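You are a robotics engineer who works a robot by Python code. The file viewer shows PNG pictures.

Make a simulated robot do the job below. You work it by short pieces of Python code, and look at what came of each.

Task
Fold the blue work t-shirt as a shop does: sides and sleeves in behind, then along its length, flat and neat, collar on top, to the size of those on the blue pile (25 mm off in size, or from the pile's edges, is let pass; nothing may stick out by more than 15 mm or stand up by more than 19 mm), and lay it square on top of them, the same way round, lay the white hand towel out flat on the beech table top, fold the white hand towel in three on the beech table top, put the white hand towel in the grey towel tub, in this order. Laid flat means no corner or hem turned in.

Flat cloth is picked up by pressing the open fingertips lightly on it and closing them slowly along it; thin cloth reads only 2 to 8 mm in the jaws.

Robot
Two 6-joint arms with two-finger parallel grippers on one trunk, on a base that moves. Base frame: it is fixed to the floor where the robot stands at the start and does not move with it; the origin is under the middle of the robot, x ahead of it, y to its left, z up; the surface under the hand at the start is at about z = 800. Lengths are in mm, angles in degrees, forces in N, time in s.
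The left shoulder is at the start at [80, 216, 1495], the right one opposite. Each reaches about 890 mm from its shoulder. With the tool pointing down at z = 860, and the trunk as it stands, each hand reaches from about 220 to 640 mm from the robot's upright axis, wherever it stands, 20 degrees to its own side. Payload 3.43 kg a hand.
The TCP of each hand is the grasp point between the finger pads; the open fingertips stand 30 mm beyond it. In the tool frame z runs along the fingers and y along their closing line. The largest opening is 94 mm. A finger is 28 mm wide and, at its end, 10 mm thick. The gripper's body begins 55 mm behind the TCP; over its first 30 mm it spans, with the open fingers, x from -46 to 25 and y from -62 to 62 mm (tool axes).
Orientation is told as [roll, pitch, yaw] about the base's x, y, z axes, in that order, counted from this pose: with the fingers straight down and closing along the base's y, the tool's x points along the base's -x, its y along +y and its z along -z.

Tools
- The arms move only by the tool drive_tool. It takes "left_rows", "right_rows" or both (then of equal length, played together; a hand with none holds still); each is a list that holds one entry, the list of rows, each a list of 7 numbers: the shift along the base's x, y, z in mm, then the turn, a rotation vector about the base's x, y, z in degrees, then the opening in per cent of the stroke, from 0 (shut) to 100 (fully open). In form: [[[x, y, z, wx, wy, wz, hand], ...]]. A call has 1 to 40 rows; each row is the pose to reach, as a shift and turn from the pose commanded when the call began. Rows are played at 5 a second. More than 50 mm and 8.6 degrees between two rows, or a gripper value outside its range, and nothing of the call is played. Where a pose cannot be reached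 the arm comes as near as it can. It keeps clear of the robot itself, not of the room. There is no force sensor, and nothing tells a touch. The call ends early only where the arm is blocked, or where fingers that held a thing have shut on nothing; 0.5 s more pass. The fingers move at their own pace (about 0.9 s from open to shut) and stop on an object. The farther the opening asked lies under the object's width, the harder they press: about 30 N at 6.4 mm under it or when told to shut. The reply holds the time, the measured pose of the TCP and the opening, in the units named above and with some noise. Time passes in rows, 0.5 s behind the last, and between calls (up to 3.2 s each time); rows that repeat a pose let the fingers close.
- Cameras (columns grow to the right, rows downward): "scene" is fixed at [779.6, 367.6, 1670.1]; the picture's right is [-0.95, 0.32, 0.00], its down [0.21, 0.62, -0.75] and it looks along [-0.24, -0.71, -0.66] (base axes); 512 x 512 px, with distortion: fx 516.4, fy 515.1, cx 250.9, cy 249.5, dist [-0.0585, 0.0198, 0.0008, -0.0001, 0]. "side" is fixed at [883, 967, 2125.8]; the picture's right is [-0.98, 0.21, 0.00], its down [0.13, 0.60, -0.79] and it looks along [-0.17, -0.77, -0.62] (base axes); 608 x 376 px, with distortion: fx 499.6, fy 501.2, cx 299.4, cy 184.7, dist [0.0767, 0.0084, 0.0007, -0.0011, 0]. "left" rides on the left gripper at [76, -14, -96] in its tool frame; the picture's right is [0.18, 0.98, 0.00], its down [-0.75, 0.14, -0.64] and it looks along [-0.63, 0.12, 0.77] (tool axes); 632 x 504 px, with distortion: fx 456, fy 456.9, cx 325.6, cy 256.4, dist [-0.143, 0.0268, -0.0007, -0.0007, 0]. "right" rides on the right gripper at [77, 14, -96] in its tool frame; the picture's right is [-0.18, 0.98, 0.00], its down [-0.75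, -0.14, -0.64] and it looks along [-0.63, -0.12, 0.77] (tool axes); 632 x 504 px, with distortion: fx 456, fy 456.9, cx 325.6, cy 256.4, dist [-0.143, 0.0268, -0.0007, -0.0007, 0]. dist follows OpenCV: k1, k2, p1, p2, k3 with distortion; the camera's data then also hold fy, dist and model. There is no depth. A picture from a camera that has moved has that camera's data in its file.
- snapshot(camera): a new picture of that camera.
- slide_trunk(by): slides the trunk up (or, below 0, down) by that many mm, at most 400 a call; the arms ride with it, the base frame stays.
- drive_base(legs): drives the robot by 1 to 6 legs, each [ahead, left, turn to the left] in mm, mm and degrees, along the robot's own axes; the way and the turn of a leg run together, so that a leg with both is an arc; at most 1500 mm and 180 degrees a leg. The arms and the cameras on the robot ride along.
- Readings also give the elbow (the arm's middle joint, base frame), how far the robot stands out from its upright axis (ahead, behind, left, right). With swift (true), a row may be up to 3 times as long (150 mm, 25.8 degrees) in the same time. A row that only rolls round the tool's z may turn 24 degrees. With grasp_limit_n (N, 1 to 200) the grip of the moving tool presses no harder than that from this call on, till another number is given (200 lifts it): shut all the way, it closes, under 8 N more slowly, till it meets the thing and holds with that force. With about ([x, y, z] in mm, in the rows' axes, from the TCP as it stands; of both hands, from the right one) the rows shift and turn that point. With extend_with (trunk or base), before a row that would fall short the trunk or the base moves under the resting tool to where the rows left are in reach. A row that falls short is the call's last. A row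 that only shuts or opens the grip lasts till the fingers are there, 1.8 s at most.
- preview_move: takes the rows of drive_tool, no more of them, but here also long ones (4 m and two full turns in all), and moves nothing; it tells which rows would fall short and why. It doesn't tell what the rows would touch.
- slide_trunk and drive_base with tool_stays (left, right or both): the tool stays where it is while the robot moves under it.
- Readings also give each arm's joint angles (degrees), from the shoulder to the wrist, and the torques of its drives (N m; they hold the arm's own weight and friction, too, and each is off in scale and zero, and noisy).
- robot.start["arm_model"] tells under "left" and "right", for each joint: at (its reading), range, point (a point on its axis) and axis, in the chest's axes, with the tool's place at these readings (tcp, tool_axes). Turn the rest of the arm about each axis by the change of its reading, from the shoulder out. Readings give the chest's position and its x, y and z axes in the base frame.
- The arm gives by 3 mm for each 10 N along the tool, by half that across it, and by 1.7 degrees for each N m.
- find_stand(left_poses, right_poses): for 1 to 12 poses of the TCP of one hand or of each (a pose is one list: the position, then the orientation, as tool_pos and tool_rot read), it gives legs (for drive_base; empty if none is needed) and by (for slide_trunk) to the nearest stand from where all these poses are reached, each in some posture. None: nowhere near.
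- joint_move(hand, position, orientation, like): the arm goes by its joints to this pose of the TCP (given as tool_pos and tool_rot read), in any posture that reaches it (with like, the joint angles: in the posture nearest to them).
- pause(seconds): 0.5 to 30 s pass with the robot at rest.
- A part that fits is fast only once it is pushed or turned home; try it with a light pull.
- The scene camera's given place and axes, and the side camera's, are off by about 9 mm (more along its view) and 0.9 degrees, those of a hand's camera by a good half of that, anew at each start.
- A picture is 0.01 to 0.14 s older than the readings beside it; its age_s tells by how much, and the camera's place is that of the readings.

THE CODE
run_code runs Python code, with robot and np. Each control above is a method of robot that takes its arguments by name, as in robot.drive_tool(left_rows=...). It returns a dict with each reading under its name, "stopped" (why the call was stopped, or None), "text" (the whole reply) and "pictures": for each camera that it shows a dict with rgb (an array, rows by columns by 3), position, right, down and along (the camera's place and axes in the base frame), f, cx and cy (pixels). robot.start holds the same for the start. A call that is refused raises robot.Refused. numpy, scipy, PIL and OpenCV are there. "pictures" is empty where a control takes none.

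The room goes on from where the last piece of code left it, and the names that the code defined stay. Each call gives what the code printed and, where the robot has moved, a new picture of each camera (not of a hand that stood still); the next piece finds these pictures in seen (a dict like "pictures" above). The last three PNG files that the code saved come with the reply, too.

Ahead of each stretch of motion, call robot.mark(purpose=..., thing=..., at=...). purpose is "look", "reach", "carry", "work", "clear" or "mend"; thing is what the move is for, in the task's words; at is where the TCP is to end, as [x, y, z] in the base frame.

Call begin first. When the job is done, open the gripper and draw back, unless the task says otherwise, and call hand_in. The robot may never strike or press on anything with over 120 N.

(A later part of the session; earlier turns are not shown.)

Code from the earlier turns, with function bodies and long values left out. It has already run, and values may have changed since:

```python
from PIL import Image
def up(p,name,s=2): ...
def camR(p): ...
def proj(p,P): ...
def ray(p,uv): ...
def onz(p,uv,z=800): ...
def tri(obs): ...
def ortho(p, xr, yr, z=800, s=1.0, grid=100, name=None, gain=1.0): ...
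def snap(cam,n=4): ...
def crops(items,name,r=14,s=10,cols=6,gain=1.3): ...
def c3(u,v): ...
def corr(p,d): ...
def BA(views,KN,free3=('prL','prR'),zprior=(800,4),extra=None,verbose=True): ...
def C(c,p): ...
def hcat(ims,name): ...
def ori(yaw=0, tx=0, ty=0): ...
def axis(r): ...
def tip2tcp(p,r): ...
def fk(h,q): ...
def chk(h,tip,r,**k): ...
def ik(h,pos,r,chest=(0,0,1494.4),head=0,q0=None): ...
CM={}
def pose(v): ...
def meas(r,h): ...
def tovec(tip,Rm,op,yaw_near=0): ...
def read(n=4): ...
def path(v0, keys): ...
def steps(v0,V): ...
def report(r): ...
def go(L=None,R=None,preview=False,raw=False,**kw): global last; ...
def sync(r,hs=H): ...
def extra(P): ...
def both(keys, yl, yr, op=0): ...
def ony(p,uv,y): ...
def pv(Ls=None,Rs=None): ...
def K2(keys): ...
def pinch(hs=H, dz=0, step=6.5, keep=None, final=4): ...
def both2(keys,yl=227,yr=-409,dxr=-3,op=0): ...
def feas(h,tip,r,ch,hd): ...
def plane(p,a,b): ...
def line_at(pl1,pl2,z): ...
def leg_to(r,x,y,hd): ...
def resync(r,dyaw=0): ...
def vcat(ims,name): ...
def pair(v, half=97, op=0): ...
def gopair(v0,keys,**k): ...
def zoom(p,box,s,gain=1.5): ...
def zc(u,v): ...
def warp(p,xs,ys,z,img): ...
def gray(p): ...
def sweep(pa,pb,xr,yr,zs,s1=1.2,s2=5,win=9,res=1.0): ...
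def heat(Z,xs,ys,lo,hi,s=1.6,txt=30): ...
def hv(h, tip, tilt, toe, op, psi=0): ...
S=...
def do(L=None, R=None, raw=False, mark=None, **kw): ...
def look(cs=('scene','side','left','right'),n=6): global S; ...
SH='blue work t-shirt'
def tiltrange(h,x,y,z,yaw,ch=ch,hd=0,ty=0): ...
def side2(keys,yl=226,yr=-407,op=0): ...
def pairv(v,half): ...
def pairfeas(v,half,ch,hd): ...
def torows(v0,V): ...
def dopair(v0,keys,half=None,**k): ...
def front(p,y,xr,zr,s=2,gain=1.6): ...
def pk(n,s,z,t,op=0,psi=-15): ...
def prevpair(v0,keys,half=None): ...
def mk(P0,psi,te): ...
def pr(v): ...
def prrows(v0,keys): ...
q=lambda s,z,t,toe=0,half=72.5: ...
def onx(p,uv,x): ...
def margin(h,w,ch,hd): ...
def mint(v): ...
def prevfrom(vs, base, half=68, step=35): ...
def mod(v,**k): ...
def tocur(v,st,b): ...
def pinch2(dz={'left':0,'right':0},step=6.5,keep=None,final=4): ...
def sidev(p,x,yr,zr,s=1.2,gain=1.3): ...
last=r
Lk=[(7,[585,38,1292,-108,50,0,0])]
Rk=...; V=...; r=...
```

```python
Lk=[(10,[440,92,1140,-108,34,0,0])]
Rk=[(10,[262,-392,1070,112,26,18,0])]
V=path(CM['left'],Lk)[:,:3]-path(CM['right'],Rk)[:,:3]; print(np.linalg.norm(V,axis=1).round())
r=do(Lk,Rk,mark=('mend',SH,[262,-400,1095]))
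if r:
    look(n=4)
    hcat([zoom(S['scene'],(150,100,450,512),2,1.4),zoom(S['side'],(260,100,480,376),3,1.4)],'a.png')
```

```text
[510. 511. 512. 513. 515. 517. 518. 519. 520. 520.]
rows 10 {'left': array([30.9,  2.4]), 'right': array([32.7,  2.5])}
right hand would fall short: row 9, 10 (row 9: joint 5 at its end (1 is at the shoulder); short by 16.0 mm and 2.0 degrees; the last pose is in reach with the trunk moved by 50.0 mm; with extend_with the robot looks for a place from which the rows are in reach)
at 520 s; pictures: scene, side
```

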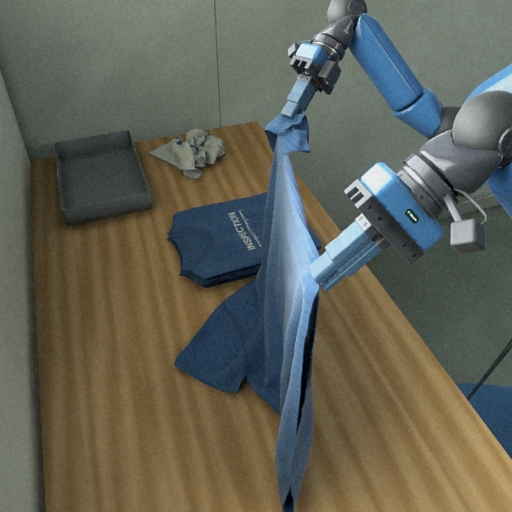

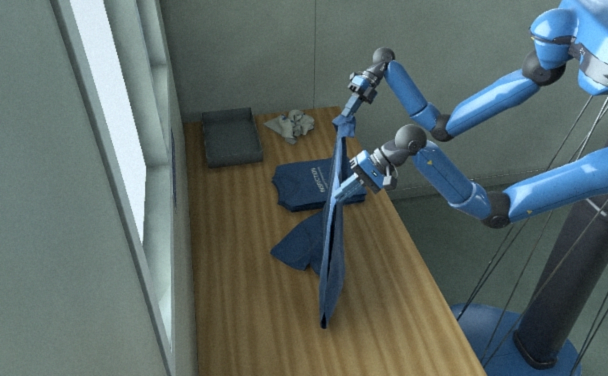

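```python
Lk=[(10,[436,88,1138,-108,34,0,0])]
for yaw,tx,ty in ((112,30,8),(110,32,2)):
    Rk=[(10,[262,-390,1070,yaw,tx,ty,0])]
    r=do(Lk,Rk,mark=('mend',SH,[262,-400,1095]))
    if r: break
if r:
    look(n=4)
    hcat([zoom(S['scene'],(150,100,450,512),2,1.4),zoom(S['side'],(260,100,480,376),3,1.4)],'a.png')
```

```text
rows 10 {'left': array([31.4,  2.4]), 'right': array([33.1,  2.9])}
every row is in reach
t 522.6 stopped None chest [-192.2, -18.3, 1448.6] base [-189.7, -18.0, 0.2]
left is [ 436.1   87.5 1137.9 -108.2   34.     0.1    2.6] err [ 0.1 -0.5 -0.1 -0.2 -0.   0.1] 
   q [-14.9, 24.2, 0.0, 111.2, -8.4, -102.1, -97.7] tq [-1.13, 19.25, 1.06, 6.04, -0.34, 0.6, 0.09]
right is [ 261.7 -389.7 1069.7  111.8   30.3    8.1    3.2] err [-0.3  0.3 -0.3 -0.2  0.3  0.1] 
   q [36.4, 2.7, 0.0, 128.7, 25.4, -108.6, -135.0] tq [-0.22, 12.65, 0.35, 5.03, 0.17, 0.45, -0.07]
at 523 s; pictures: scene, right, left, side, a.png
```

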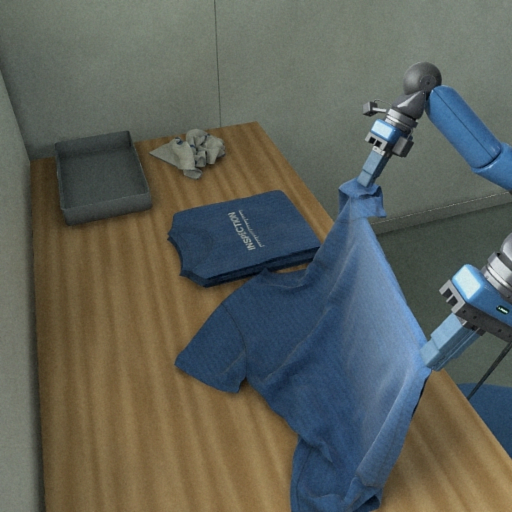

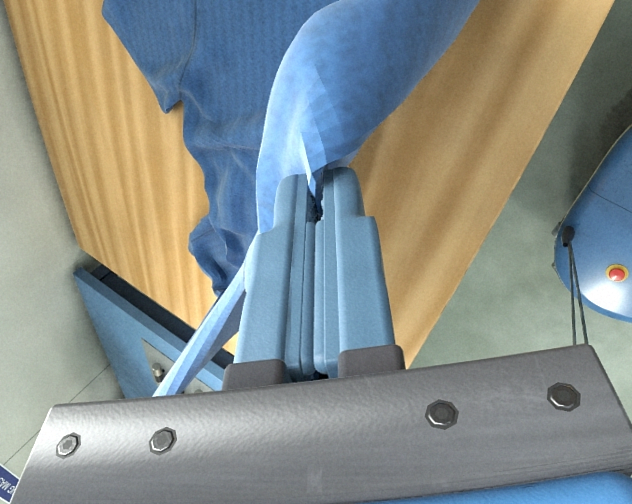

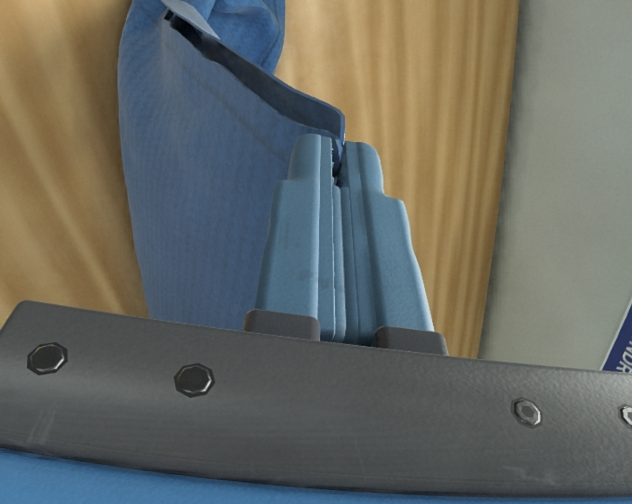

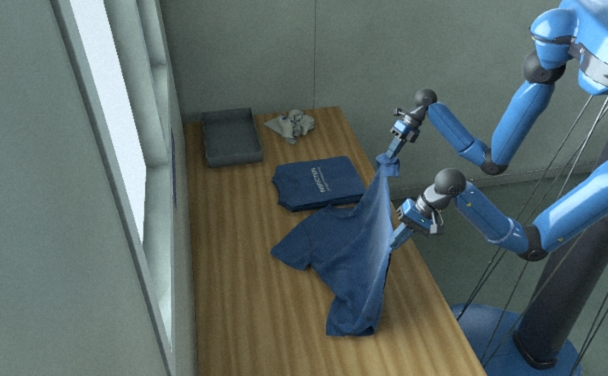

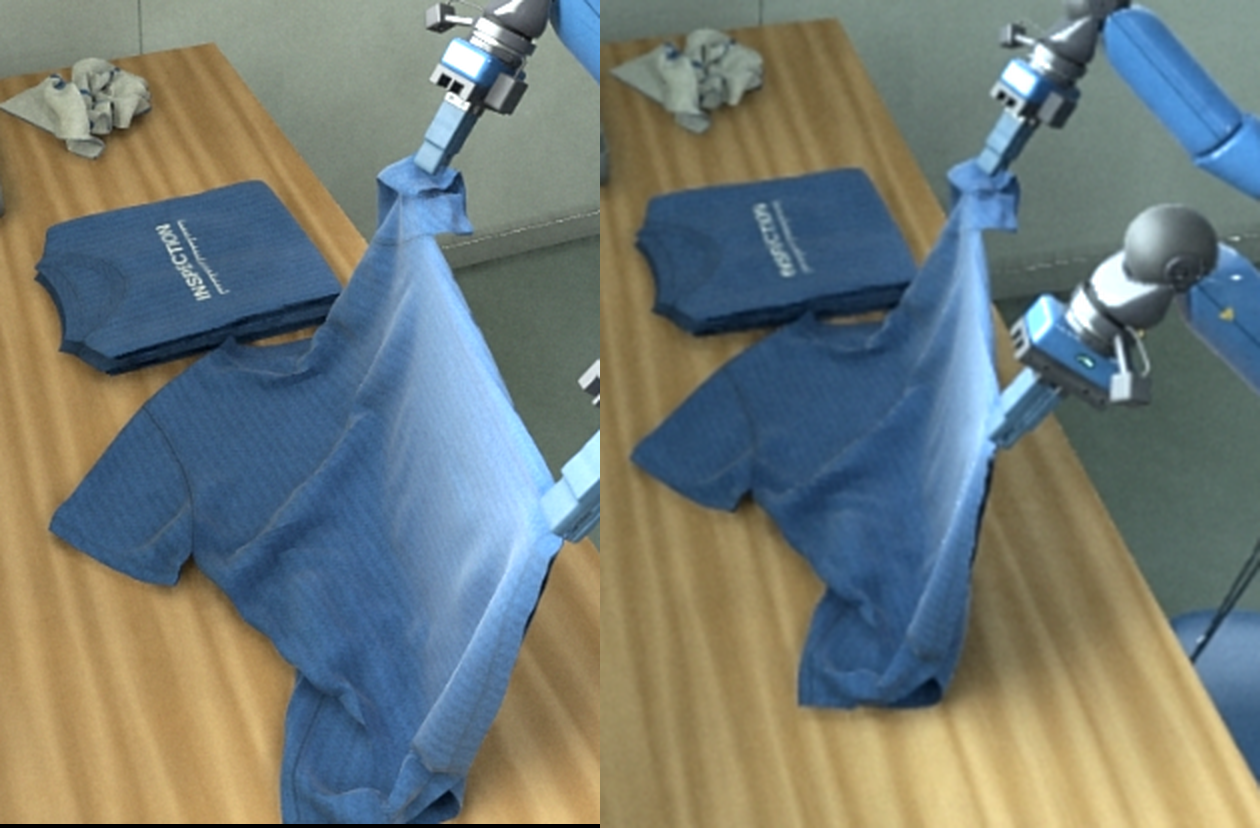

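```python
Lk=[(7,[300,165,985,-100,16,0,0]),(14,[190,245,868,-92,3,0,0])]
Rk=[(7,[185,-332,985,112,18,8,0]),(14,[135,-255,935,115,8,8,0])]
V=path(CM['left'],Lk)[:,:3]-path(CM['right'],Rk)[:,:3]; print(np.linalg.norm(V,axis=1).round())
r=do(Lk,Rk,mark=('mend',SH,[135,-255,965]))
if r:
    look(n=4)
    A=ortho(S['side'],(150,800),(-500,340),z=806,s=1.4,gain=1.4,name='a.png')
    zoom(S['scene'],(160,190,480,512),3,1.4).save('b.png')
```

```text
[513. 512. 511. 511. 510. 510. 510. 510. 509. 508. 508. 507. 507. 507.]
rows 14 {'left': array([40.1,  3.7]), 'right': array([23.5,  2.3])}
every row is in reach
t 526.3 stopped None chest [-192.4, -18.2, 1448.6] base [-189.8, -18.0, 0.2]
left is [189.9 244.6 868.2 -92.    3.1  -0.2   2.6] err [-0.1 -0.4  0.2  0.   0.1 -0.2] 
   q [9.3, -9.8, 0.0, 109.7, 0.7, -96.8, -101.3] tq [-1.32, 8.35, 1.12, 6.58, -0.23, 0.06, 0.1]
right is [ 134.4 -255.3  934.7  114.9    7.9    8.     3.2] err [-0.6 -0.3 -0.3 -0.1 -0.1  0. ] 
   q [14.3, -20.4, 0.0, 129.5, 10.0, -103.1, -126.4] tq [0.13, 4.25, 0.31, 5.68, 0.1, 0.04, -0.15]
at 527 s; pictures: scene, right, left, side, a.png, b.png
```

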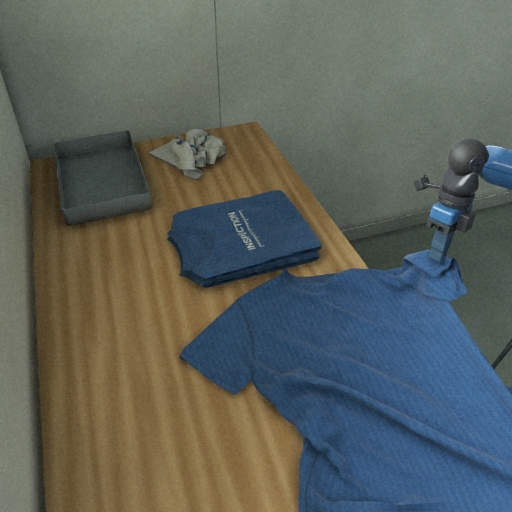

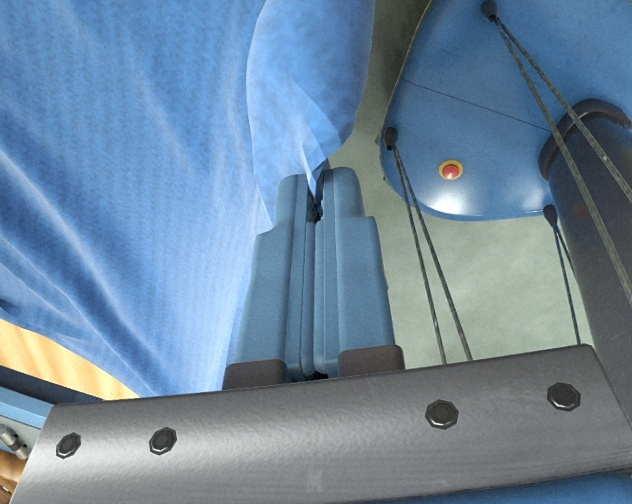

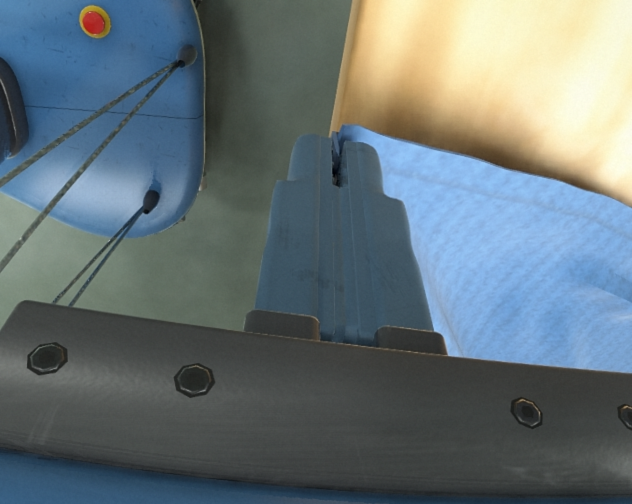

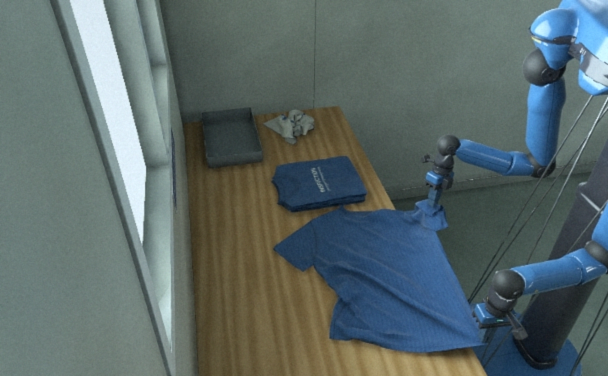

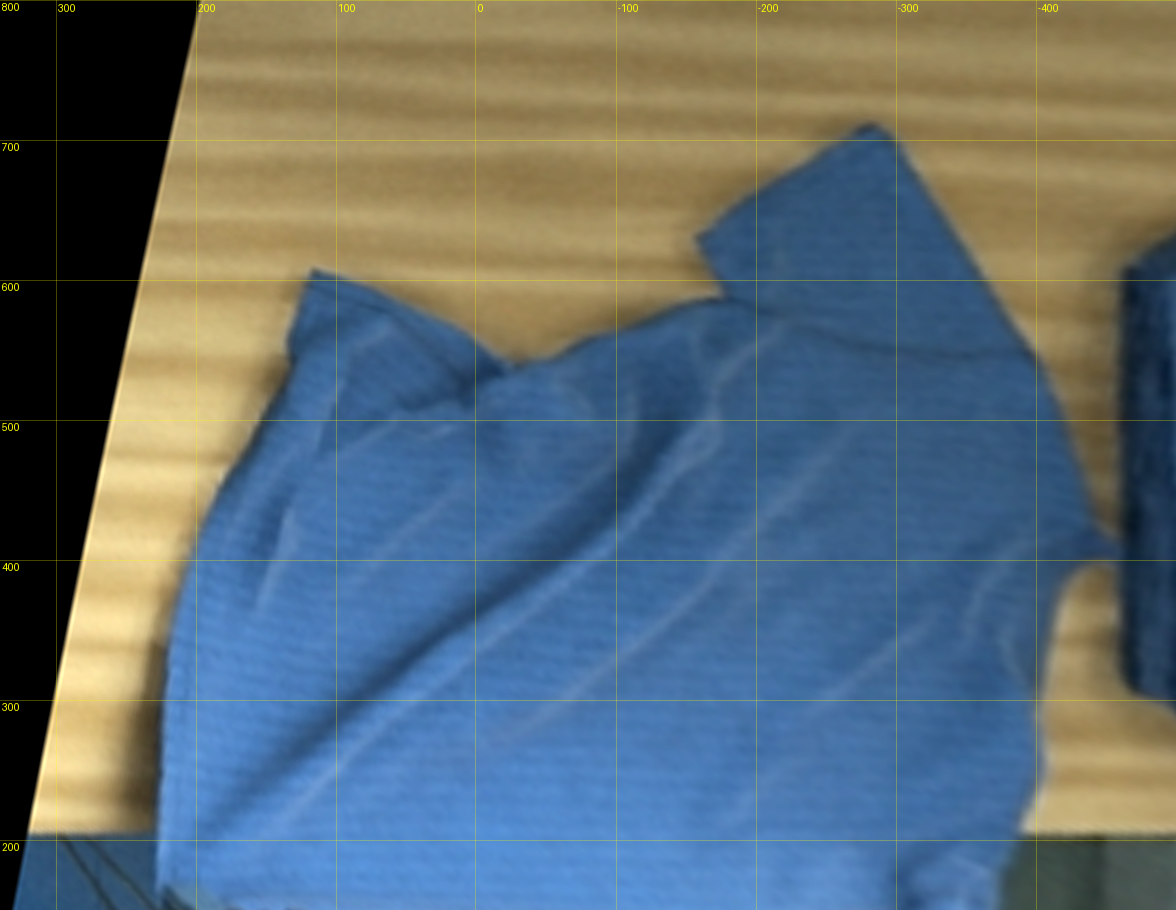

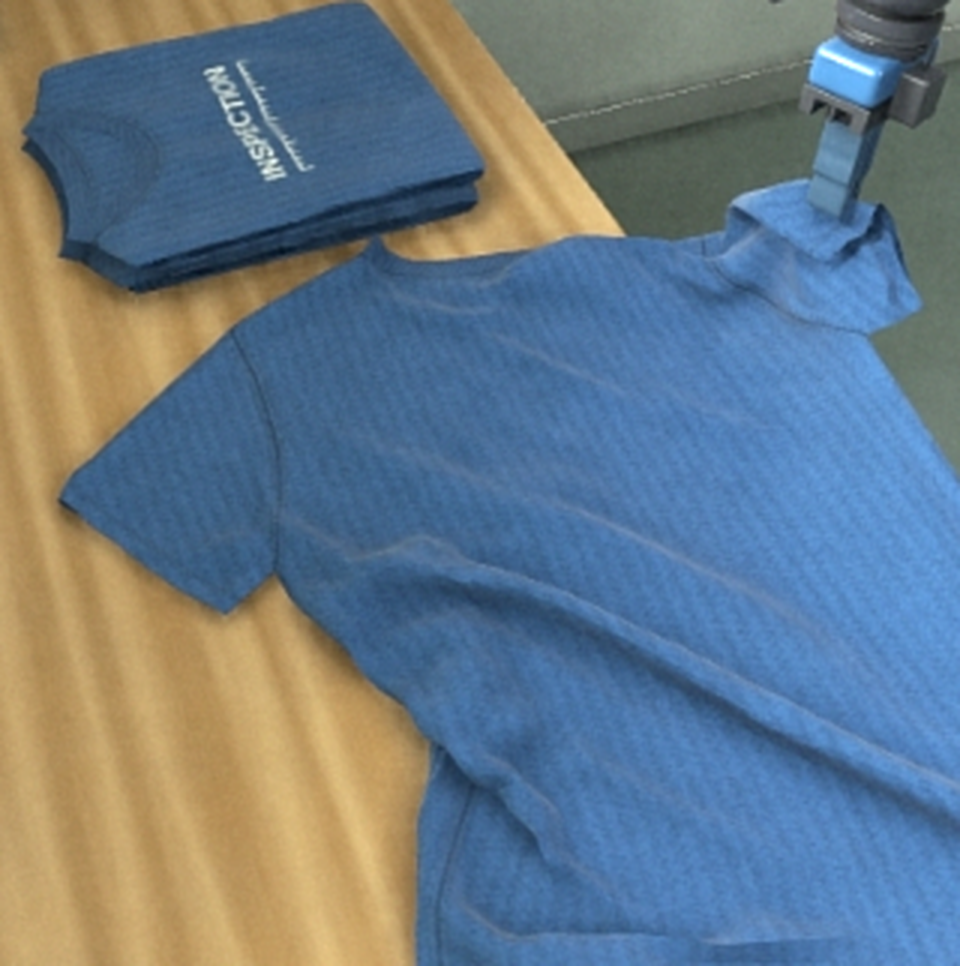

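```python
Lk=[(5,[228,236,902,-92,5,0,0]),(10,[285,230,872,-92,3,0,0]),(15,[316,228,820,-92,0,0,0])]
Rk=[(5,[212,-262,1005,95,20,6,0]),(10,[335,-264,945,68,10,3,0]),(15,[412,-266,826,42,0,0,0])]
V=path(CM['left'],Lk)[:,:3]-path(CM['right'],Rk)[:,:3]; print(np.linalg.norm(V,axis=1).round())
r=do(Lk,Rk,mark=('mend',SH,[412,-266,856]))
if r:
    L0,R0=CM['left'].copy(),CM['right'].copy()
    r=do([(3,mod(L0,dx=10,op=34)),(8,mod(L0,dx=40,dy=-10,z=905,op=44))],[(3,mod(R0,dx=7,dy=-7,op=34)),(8,mod(R0,dx=35,dy=-15,z=905,op=44,yaw=60))],mark=('clear',SH,[447,-281,935]))
    look(n=4)
    A=ortho(S['side'],(150,800),(-500,340),z=808,s=1.4,gain=1.4,name='a.png')
    zoom(S['scene'],(160,190,480,512),3,1.4).save('b.png')
```

```text
[508. 508. 509. 509. 509. 507. 505. 504. 502. 502. 501. 501. 502. 503. 503.]
rows 15 {'left': array([16.1,  0.8]), 'right': array([37.7,  7.4])}
every row is in reach
t 530.5 stopped None chest [-192.3, -18.0, 1448.6] base [-189.8, -18.0, 0.2]
left is [316.7 227.8 820.2 -92.3   0.2  -0.2   2.6] err [ 0.7 -0.2  0.2 -0.3  0.2 -0.2] 
   q [4.0, 12.3, 0.0, 75.9, 0.3, -88.0, -96.4] tq [-1.4, 15.08, 1.1, 6.88, 0.03, -0.14, 0.1]
right is [ 411.6 -266.3  825.2   41.9   -0.1   -0.1    3.1] err [-0.4 -0.3 -0.8 -0.1 -0.1 -0.1] 
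   q [3.6, 31.6, 0.0, 47.1, -0.1, -78.8, -45.4] tq [-0.33, 22.9, 0.35, 5.64, 0.05, -0.11, -0.04]
rows 8 {'left': array([26.5,  0. ]), 'right': array([24.6,  5.3])}
every row is in reach
t 532.9 stopped None chest [-192.2, -18.2, 1448.6] base [-189.8, -18.0, 0.2]
left is [356.3 218.  905.4 -91.8  -0.   -0.1  43.7] err [ 0.3  0.   0.4  0.2 -0.  -0.1] 
   q [2.4, 18.6, 0.0, 82.3, 0.1, -100.9, -94.4] tq [-1.66, 17.91, 1.13, 6.59, 0.02, -0.02, 0.1]
right is [ 447.1 -281.2  904.7   60.     0.1   -0.    45.1] err [ 0.1 -0.2 -0.3 -0.   0.1 -0. ] 
   q [4.9, 36.1, 0.0, 53.8, -0.1, -89.8, -64.9] tq [-0.67, 25.43, 0.42, 5.52, 0.0, 0.01, -0.17]
at 533 s; pictures: scene, right, left, side, a.png, b.png
```

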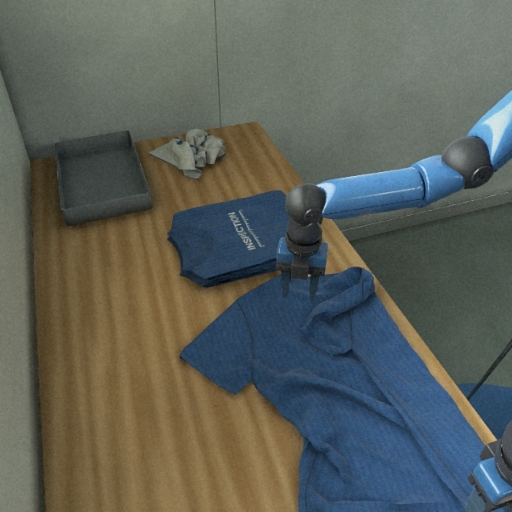

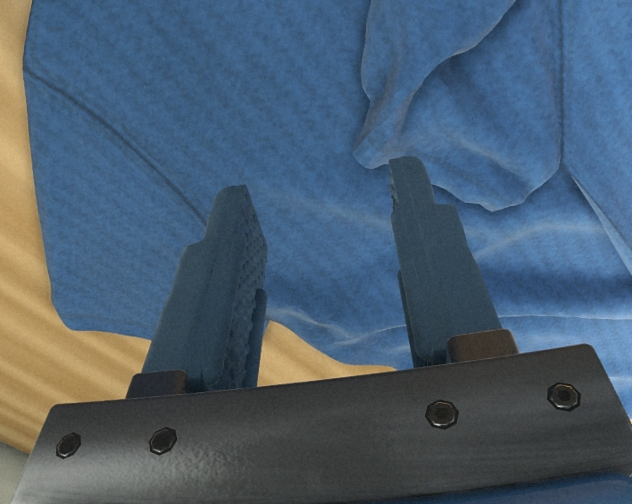

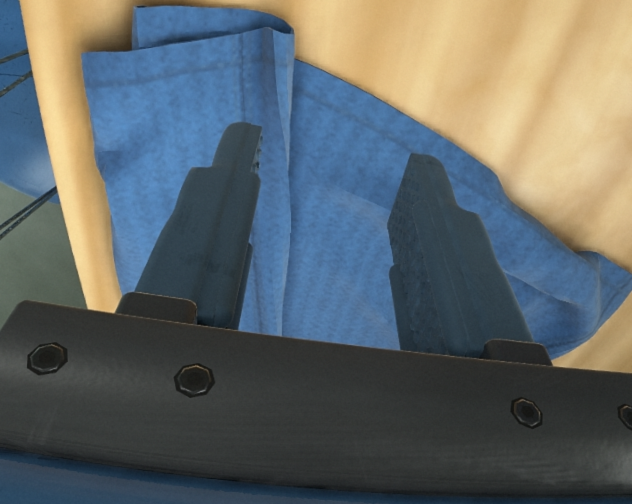

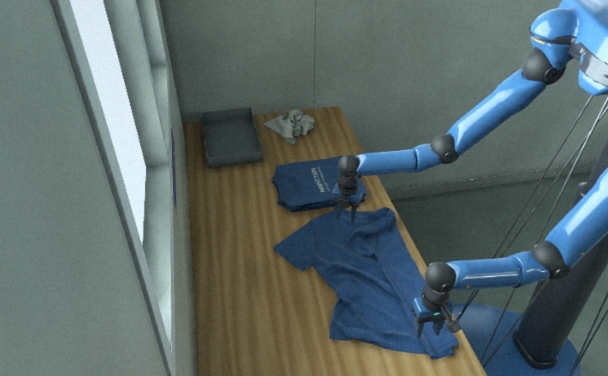

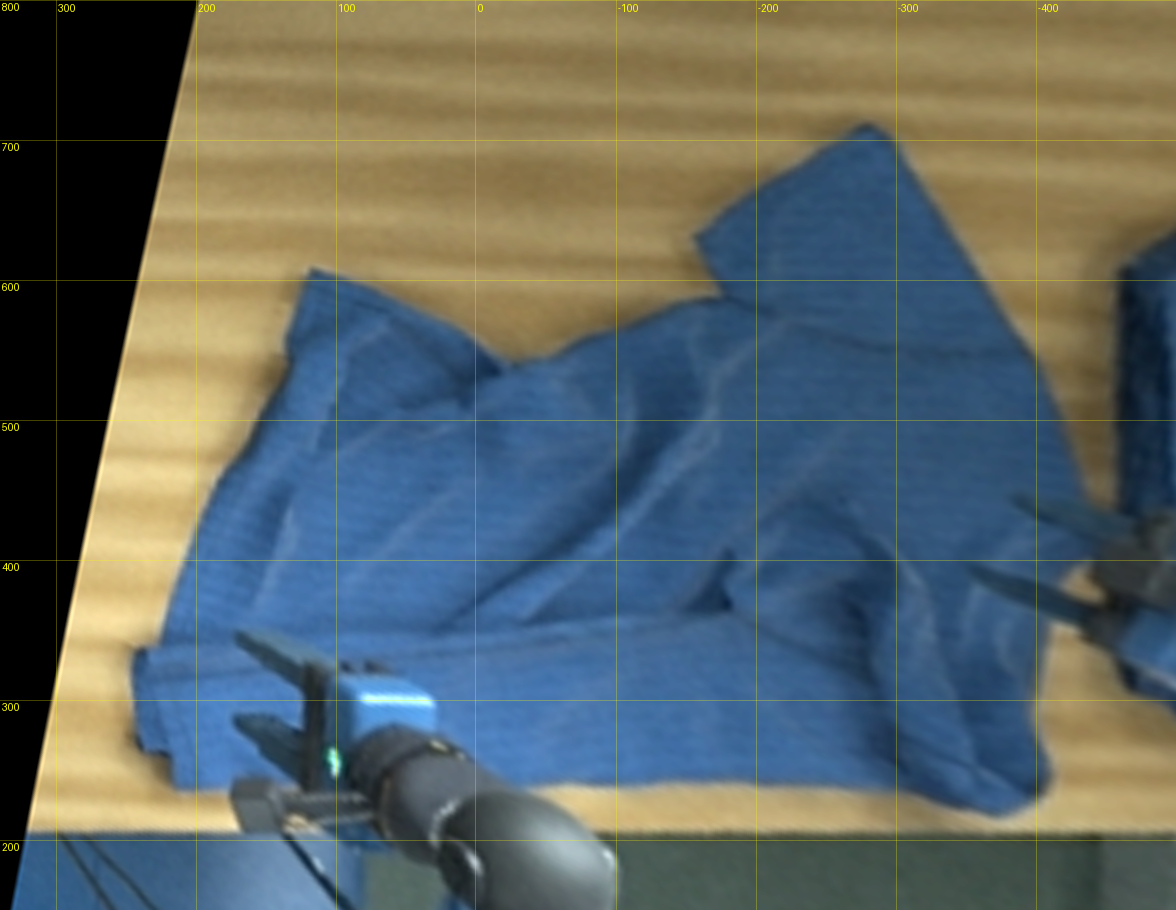

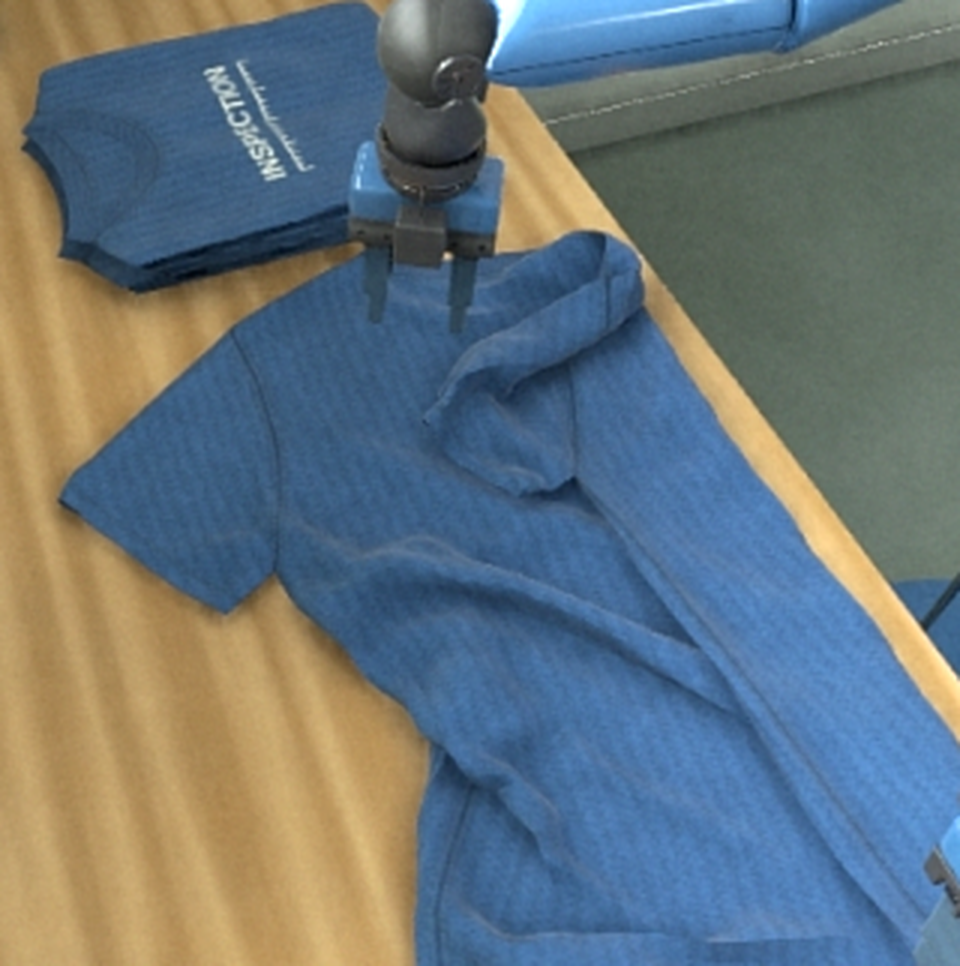

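```python
print(robot.start['arm_model']['right'].keys() if hasattr(robot.start['arm_model']['right'],'keys') else '')
def tr(h,x,y,z,yaw,b,cz,ty=0):
    ok=[t for t in range(-30,91,5) if feas(h,np.array([x,y,z],float),ori(yaw,t,ty),np.array([b[0]-2,b[1],cz],float),b[2])[0]]
    return (ok[0],ok[-1]) if ok else None
for b,cz in (((0,-18,0),1310),((0,-18,0),1350),((-40,-18,0),1250),((0,-60,15),1390),((0,-60,20),1420)):
    print(b,cz,[tr('right',*p,90,b,cz) for p in ((695,-278,802),(600,-278,950),(470,-278,1020),(340,-278,950),(245,-278,830))],[tr('left',*p,-100,b,cz) for p in ((590,110,802),(580,230,830),(460,230,910),(360,230,820))])
print(last['text'][-700:])
```

```text
dict_keys(['at', 'range', 'point', 'axis', 'slides', 'tcp', 'tool_axes'])
Traceback (most recent call last):
  File "code163", line 6, in <module>
    print(b,cz,[tr('right',*p,90,b,cz) for p in ((695,-278,802),(600,-278,950),(470,-278,1020),(340,-278,950),(245,-278,830))],[tr('left',*p,-100,b,cz) for p in ((590,110,802),(580,230,830),(460,230,910),(360,230,820))])
                ~~^^^^^^^^^^^^^^^^^^^^
  File "code163", line 3, in tr
    ok=[t for t in range(-30,91,5) if feas(h,np.array([x,y,z],float),ori(yaw,t,ty),np.array([b[0]-2,b[1],cz],float),b[2])[0]]
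                                      ~~~~^^^^^^^^^^^^^^^^^^^^^^^^^^^^^^^^^^^^^^^^^^^^^^^^^^^^^^^^^^^^^^^^^^^^^^^^^^^^^^^
  File "code25", line 4, in feas
    q,e,el=ik(h,tip2tcp(tip,r),r,chest=ch,head=hd)
           ~~^^^^^^^^^^^^^^^^^^^^^^^^^^^^^^^^^^^^^
  File "code7", line 6, in ik
    p=Hd.T@(np.array(pos)-chest); Rt=Hd.T@r.as_matrix()@R0; sg=1 if h=='left' else -1
                                     ~~~~~~~~~~~~~~~~~~^~~
ValueError: matmul: Input operand 1 has a mismatch in its core dimension 0, with gufunc signature (n?,k),(k,m?)->(n?,m?) (size 7 is different from 3)
at 533 s; pictures: none, as the robot has not moved
```

```python
import types
use={}
for n,f in list(globals().items()):
    if isinstance(f,types.FunctionType):
        def names(c):
            s=set(c.co_names)
            for k in c.co_consts:
                if isinstance(k,types.CodeType): s|=names(k)
            return s
        for g in names(f.__code__):
            if g in globals() and not isinstance(globals()[g],(types.FunctionType,types.ModuleType,type)): use.setdefault(g,[]).append(n)
print(use)
R0=np.diag([-1.,1,-1])
print(robot.start['arm_model']['right']['range'])
for b,cz in (((0,-18,0),1310),((0,-18,0),1350),((-40,-18,0),1250),((0,-60,15),1390),((0,-60,20),1420)):
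    print(b,cz,[tr('right',*p,90,b,cz) for p in ((695,-278,802),(600,-278,950),(470,-278,1020),(340,-278,950),(245,-278,830))],[tr('left',*p,-100,b,cz) for p in ((590,110,802),(580,230,830),(460,230,910),(360,230,820))])
```

```text
{'robot': ['snap', 'read', 'go', 'pv', 'do'], 'cams': ['BA'], 'x': ['BA', '_ik'], 'D': ['C'], 'AM': ['fk', '_ik'], 'R0': ['ik', '_ik'], 'r_': ['_ik', 'tovec', 'gopair'], 'd': ['q', 'pk'], 'P0': ['q', 'pk'], 'CM': ['sync', 'report', 'go', 'pinch', 'pv', 'resync', 'do', 'pinch2'], 'H': ['report', 'go', 'resync', 'do', 'pairfeas'], 'last': ['go', 'prevfrom'], 'S': ['look'], 'HALF': ['dopair', 'prevpair'], 'ch': ['mint'], 'v2': ['prevfrom']}
[[-107.0, 107.0], [-66.0, 124.0], [0.0, 0.0], [2.0, 147.0], [-164.0, 164.0], [-115.0, 115.0], [-172.0, 172.0]]
(0, -18, 0) 1310 [(0, 90), (15, 90), (40, 90), (65, 90), (0, 90)] [(-20, 90), (-30, 80), (20, 80), (5, 90)]
(0, -18, 0) 1350 [(5, 90), (10, 85), (30, 90), (55, 90), (-5, 90)] [(-15, 90), (-25, 90), (10, 75), (-5, 90)]
(-40, -18, 0) 1250 [(5, 90), (25, 90), (45, 90), (80, 85), (50, 90)] [(-20, 90), (-25, 85), (30, 90), (15, 90)]
(0, -60, 15) 1390 [(0, 90), (5, 90), (25, 90), (10, 90), (-15, 90)] [(0, 85), (-5, 90), (0, 90), (-15, 90)]
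(0, -60, 20) 1420 [(0, 85), (0, 90), (20, 90), (5, 90), (-20, 90)] [(10, 75), (5, 85), (-15, 90), (-30, 90)]
at 533 s; pictures: none, as the robot has not moved
```

```python
look()
a=ortho(S['scene'],(150,850),(-800,400),z=802,s=1.0,name='a.png',gain=1.3)
b=ortho(S['side'],(150,850),(-800,400),z=802,s=1.0,name='b.png',gain=1.3)
hcat([Image.fromarray(S['left']['rgb'].astype(np.uint8)),Image.fromarray(S['right']['rgb'].astype(np.uint8))],'c.png')
```

```text
at 533 s; pictures: a.png, b.png, c.png
```

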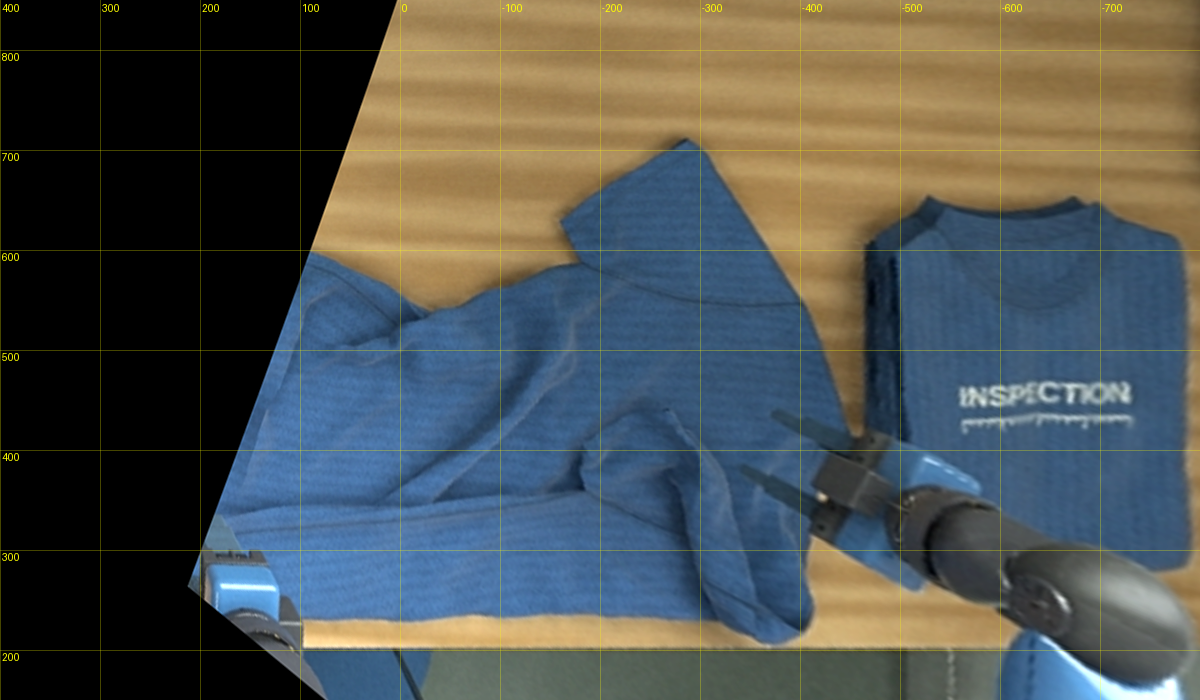

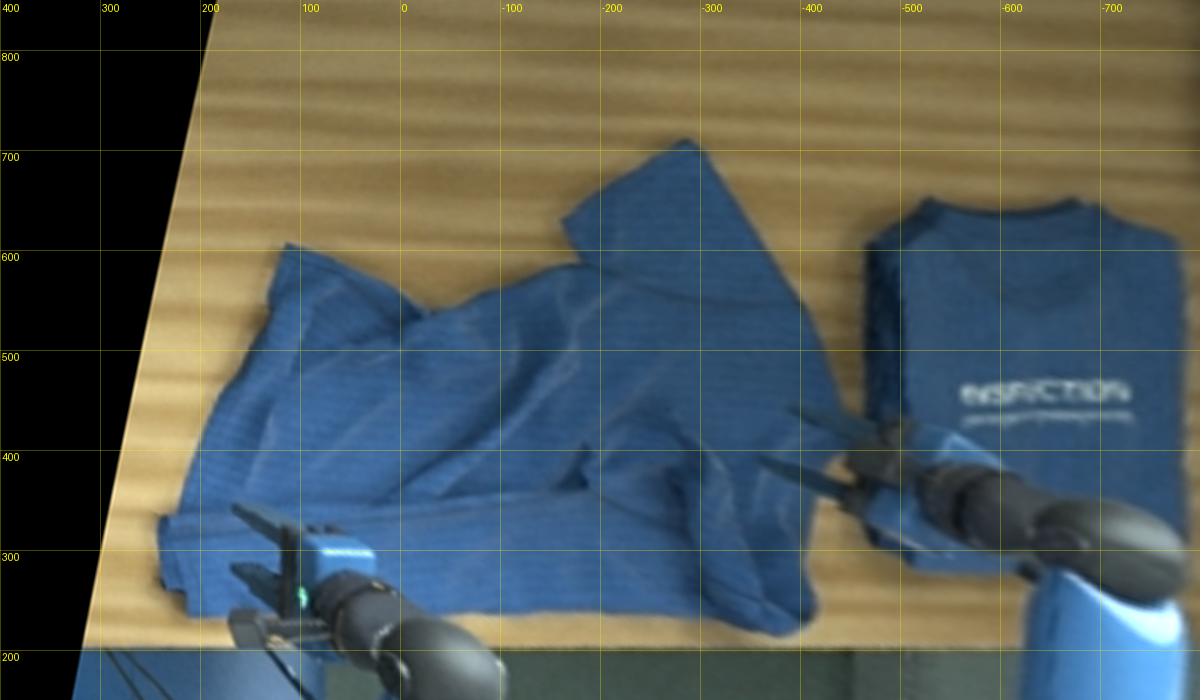

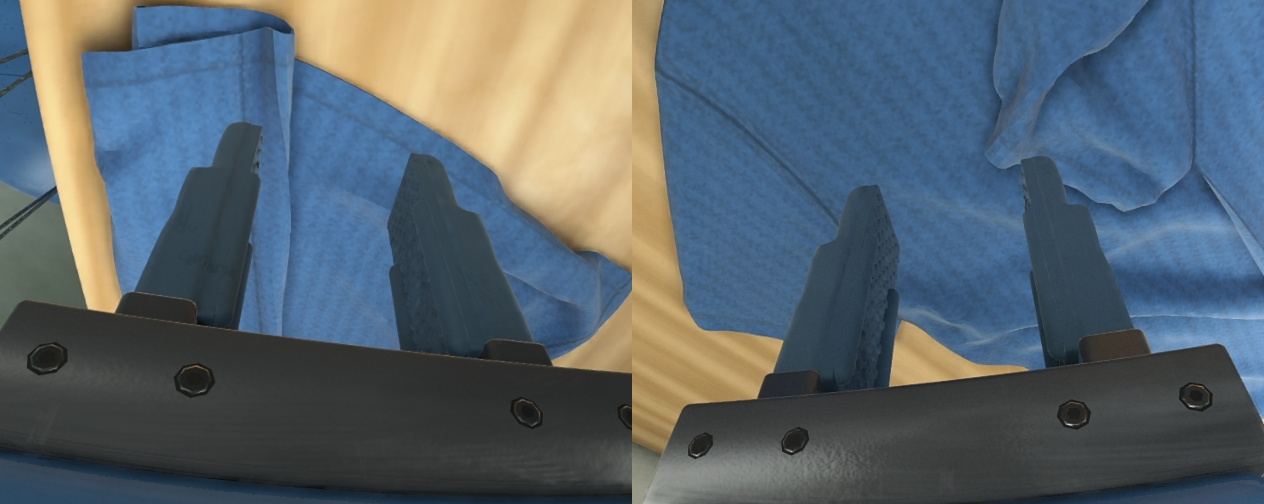

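```python
print(last['robot x, y, heading'])
lg=leg_to(last,-5,-60,15); print(lg)
robot.mark(purpose='reach',thing='blue work t-shirt (far sleeve and hem corner)',at=[695,-278,832])
h0=last['robot x, y, heading'][2]
r=robot.drive_base(legs=[lg]); print(r['text'][:600]); last=r
resync(r,r['robot x, y, heading'][2]-h0); report(r)
```

```text
[-189.8, -18.0, 0.2]
[178.1166400925044, -66.25608133073543, 14.8]
clock: 535.5
left_tool_pos: [461.4, 307.1, 936.0]
left_tool_rot: [0.0, -0.1, -77.1]
left_grip_width: 43.7
left_joint angles: [2.4, 18.6, 0.0, 82.2, 0.1, -100.9, -94.4]
left_joint torques: [-1.67, 17.26, 1.16, 7.09, 0.0, -0.01, 0.11]
left_elbow: [158.0, 213.0, 1117.0]
right_tool_pos: [676.6, -152.6, 935.4]
right_tool_rot: [-0.1, 0.0, 74.8]
right_grip_width: 45.1
right_joint angles: [4.9, 36.1, 0.0, 53.8, -0.1, -89.8, -64.9]
right_joint torques: [-0.49, 24.68, 0.43, 5.75, 0.04, -0.02, -0.11]
right_elbow: [364.0, -207.0, 1178.0]
trunk travel left (down, up): [-780.0, 60.0]
robot x, y, heading: [-
{'left': array([461.4, 307. , 906. , -77.1,   0. ,  -0.1,  44. ]), 'right': array([ 676.7, -152.6,  905.4,   74.8,    0.1,   -0. ,   44. ])}
t 535.5 stopped None chest [-9.2, -61.5, 1448.6] base [-9.6, -64.2, 14.9]
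left is [461.4 307.  906.  -77.1   0.   -0.1  43.7] err [0. 0. 0. 0. 0. 0.] 
   q [2.4, 18.6, 0.0, 82.2, 0.1, -100.9, -94.4] tq [-1.67, 17.26, 1.16, 7.09, 0.0, -0.01, 0.11]
right is [ 676.7 -152.6  905.4   74.8    0.1   -0.    45.1] err [0. 0. 0. 0. 0. 0.] 
   q [4.9, 36.1, 0.0, 53.8, -0.1, -89.8, -64.9] tq [-0.49, 24.68, 0.43, 5.75, 0.04, -0.02, -0.11]
at 536 s; pictures: scene, right, left, side
```

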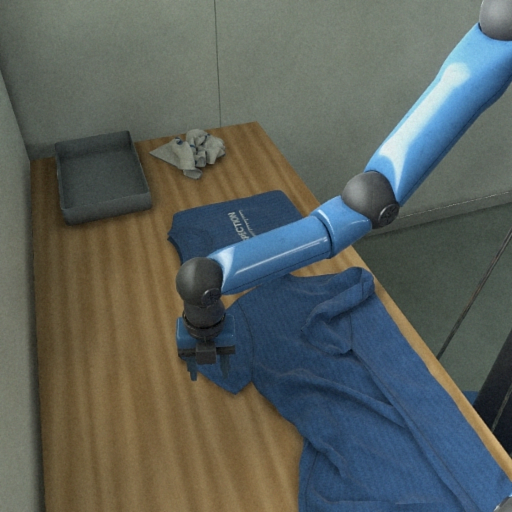

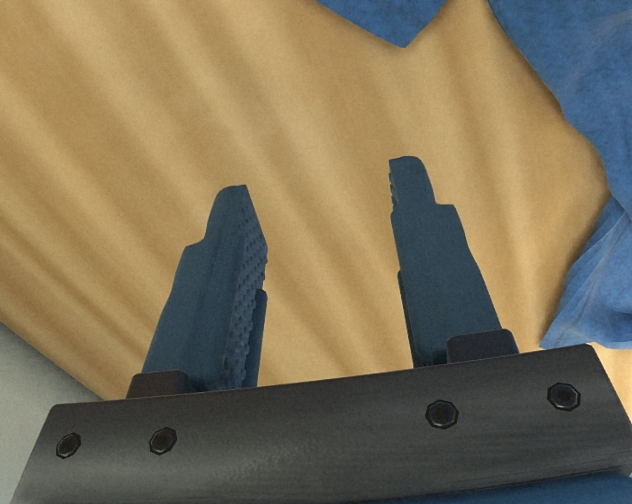

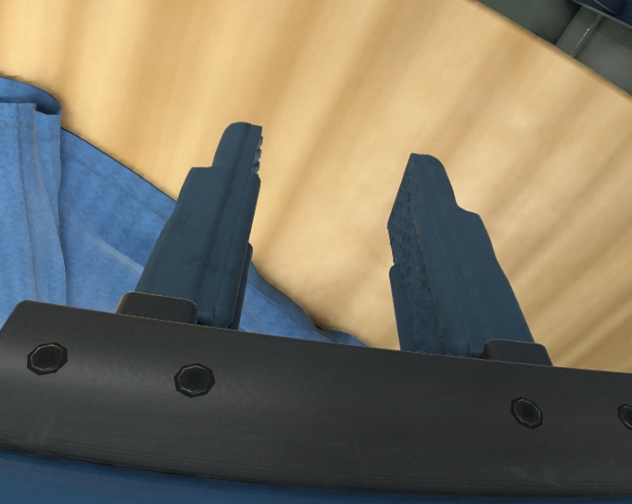

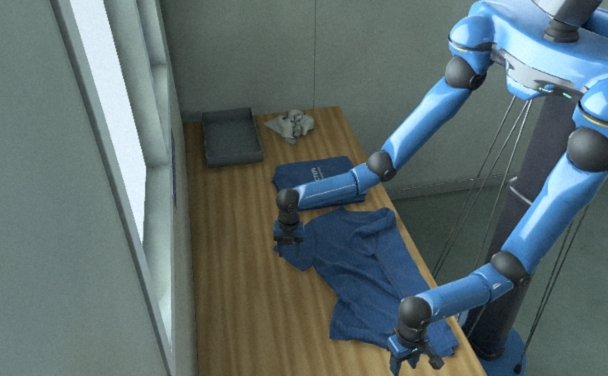

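```python
r=robot.slide_trunk(by=-55); last=r; resync(r,0); report(r)
L=[(8,np.array([590,104,838,-112,0,0,36.]))]
R=[(8,np.array([697,-279,838,90,0,0,36.]))]
do(L,R)
look(('left','right'))
a=ortho(S['right'],(630,760),(-350,-200),z=802,s=4,grid=20,gain=1.1)
b=ortho(S['left'],(540,670),(30,180),z=803,s=4,grid=20,gain=1.1)
hcat([b,a],'a.png')
```

```text
{'left': array([462.5, 307.3, 851.4, -77.1,   0. ,  -0.1,  44. ]), 'right': array([ 677.3, -152.2,  850.5,   74.8,    0.1,   -0. ,   44. ])}
t 536.8 stopped None chest [-8.3, -61.1, 1394.1] base [-9.4, -64.1, 14.9]
left is [462.5 307.3 851.4 -77.1   0.   -0.1  43.7] err [0. 0. 0. 0. 0. 0.] 
   q [2.4, 18.7, 0.0, 82.2, 0.1, -100.9, -94.4] tq [-1.68, 17.35, 1.07, 6.57, 0.02, 0.01, 0.1]
right is [ 677.3 -152.2  850.5   74.8    0.1   -0.    45.1] err [0. 0. 0. 0. 0. 0.] 
   q [4.9, 36.1, 0.0, 53.8, -0.1, -89.8, -64.8] tq [-0.58, 25.67, 0.25, 5.37, -0.03, 0.0, -0.12]
rows 8 {'left': array([44.1,  6.4]), 'right': array([23.7,  2.8])}
every row is in reach
t 539.1 stopped None chest [-7.5, -61.0, 1394.0] base [-9.4, -64.1, 14.9]
left is [ 589.7  104.   837.1 -111.7   -0.1    0.    37.7] err [-0.3  0.  -0.9  0.3 -0.1  0. ] 
   q [-21.2, 41.7, 0.0, 41.2, -0.1, -83.0, -105.3] tq [-1.56, 23.17, 1.06, 6.86, 0.04, -0.05, 0.11]
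right is [ 697.3 -279.3  837.    90.1    0.1   -0.1   36. ] err [ 0.3 -0.3 -1.   0.1  0.1 -0.1] 
   q [17.9, 39.6, 0.0, 45.0, -0.1, -84.5, -93.0] tq [-0.11, 26.57, 0.22, 5.33, -0.08, -0.04, -0.09]
at 539 s; pictures: scene, right, left, side, a.png
```

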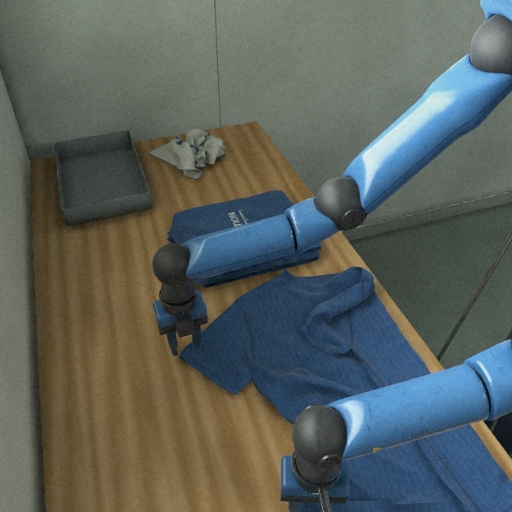

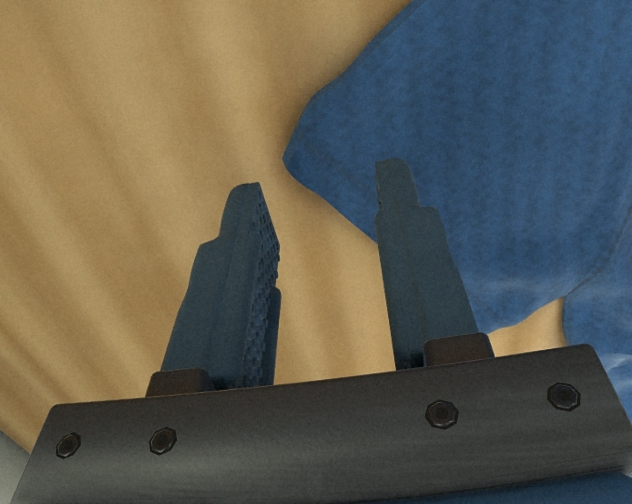

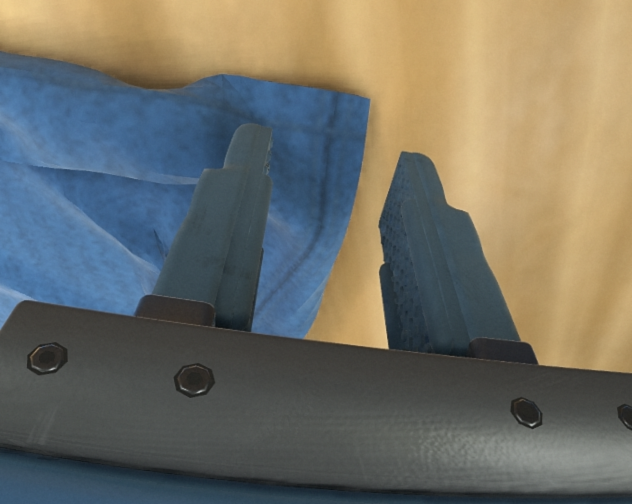

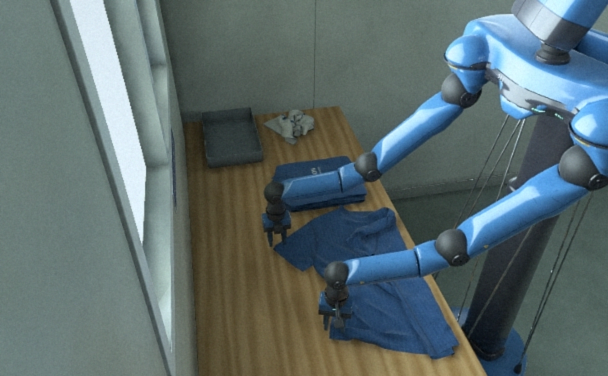

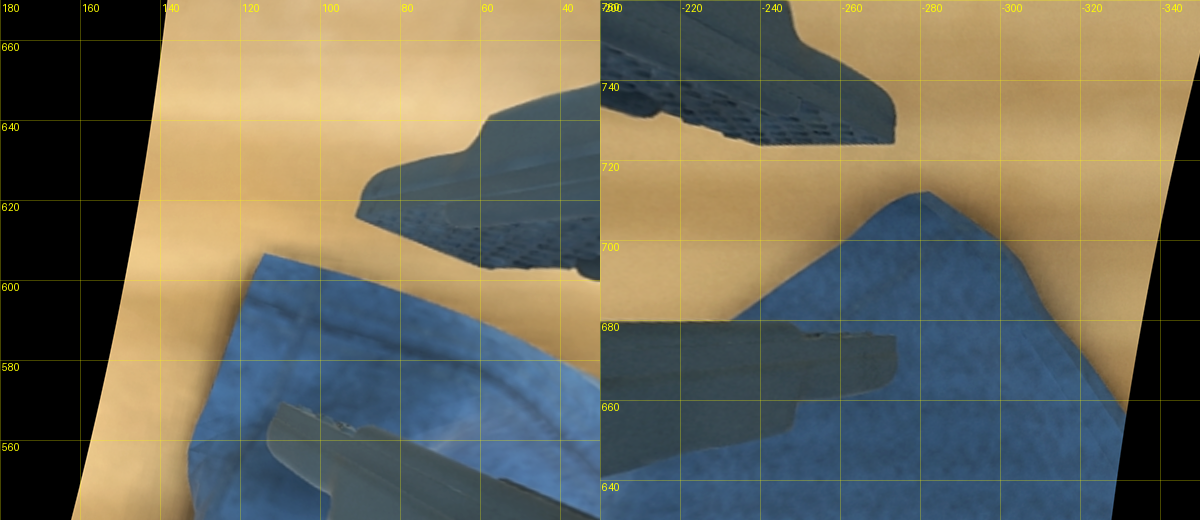

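```python
L=[(4,np.array([591,98,801.5,-108,0,0,36.]))]
R=[(4,np.array([698,-281,801.5,90,0,0,36.]))]
do(L,R)
pinch2({'left':0,'right':0},keep={'left':(-0.81,0.26),'right':(-0.85,0)})
```

```text
rows 4 {'left': array([12.7,  1.4]), 'right': array([12.6,  0. ])}
every row is in reach
t 540.7 stopped None chest [-9.2, -60.9, 1394.1] base [-9.4, -64.1, 14.9]
left is [ 590.9   98.1  802.7 -107.9   -0.1    0.1   35. ] err [-0.1  0.1  1.2  0.1 -0.1  0.1] 
   q [-21.8, 49.6, 0.0, 19.0, -0.1, -68.7, -100.9] tq [-2.12, 22.15, 1.15, 4.59, 0.18, 0.16, 0.15]
right is [ 697.7 -281.   802.8   90.     0.1   -0.1   36. ] err [-0.3  0.   1.3  0.   0.1 -0.1] 
   q [18.0, 44.2, 0.0, 29.9, -0.1, -74.0, -93.2] tq [-0.6, 24.55, 0.26, 3.81, -0.05, 0.04, -0.11]
t 542.7 stopped None chest [-8.4, -61.1, 1394.1] base [-9.4, -64.2, 14.9]
left is [ 579.5  101.7  802.8 -107.9    0.1   -0.     2.6] err [ 1.5 -0.5  1.3  0.1  0.1 -0. ] 
   q [-21.5, 41.9, 0.0, 34.3, 0.0, -76.2, -101.2] tq [-1.8, 20.36, 1.19, 4.56, -0.09, -0.21, 0.15]
right is [ 686.1 -281.6  802.8   90.     0.1   -0.1    2.7] err [ 1.7 -0.6  1.3  0.   0.1 -0.1] 
   q [18.1, 39.4, 0.0, 39.0, -0.1, -78.4, -93.3] tq [-0.68, 22.14, 0.4, 3.61, -0.02, -0.29, -0.09]
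at 543 s; pictures: scene, right, left, side
```

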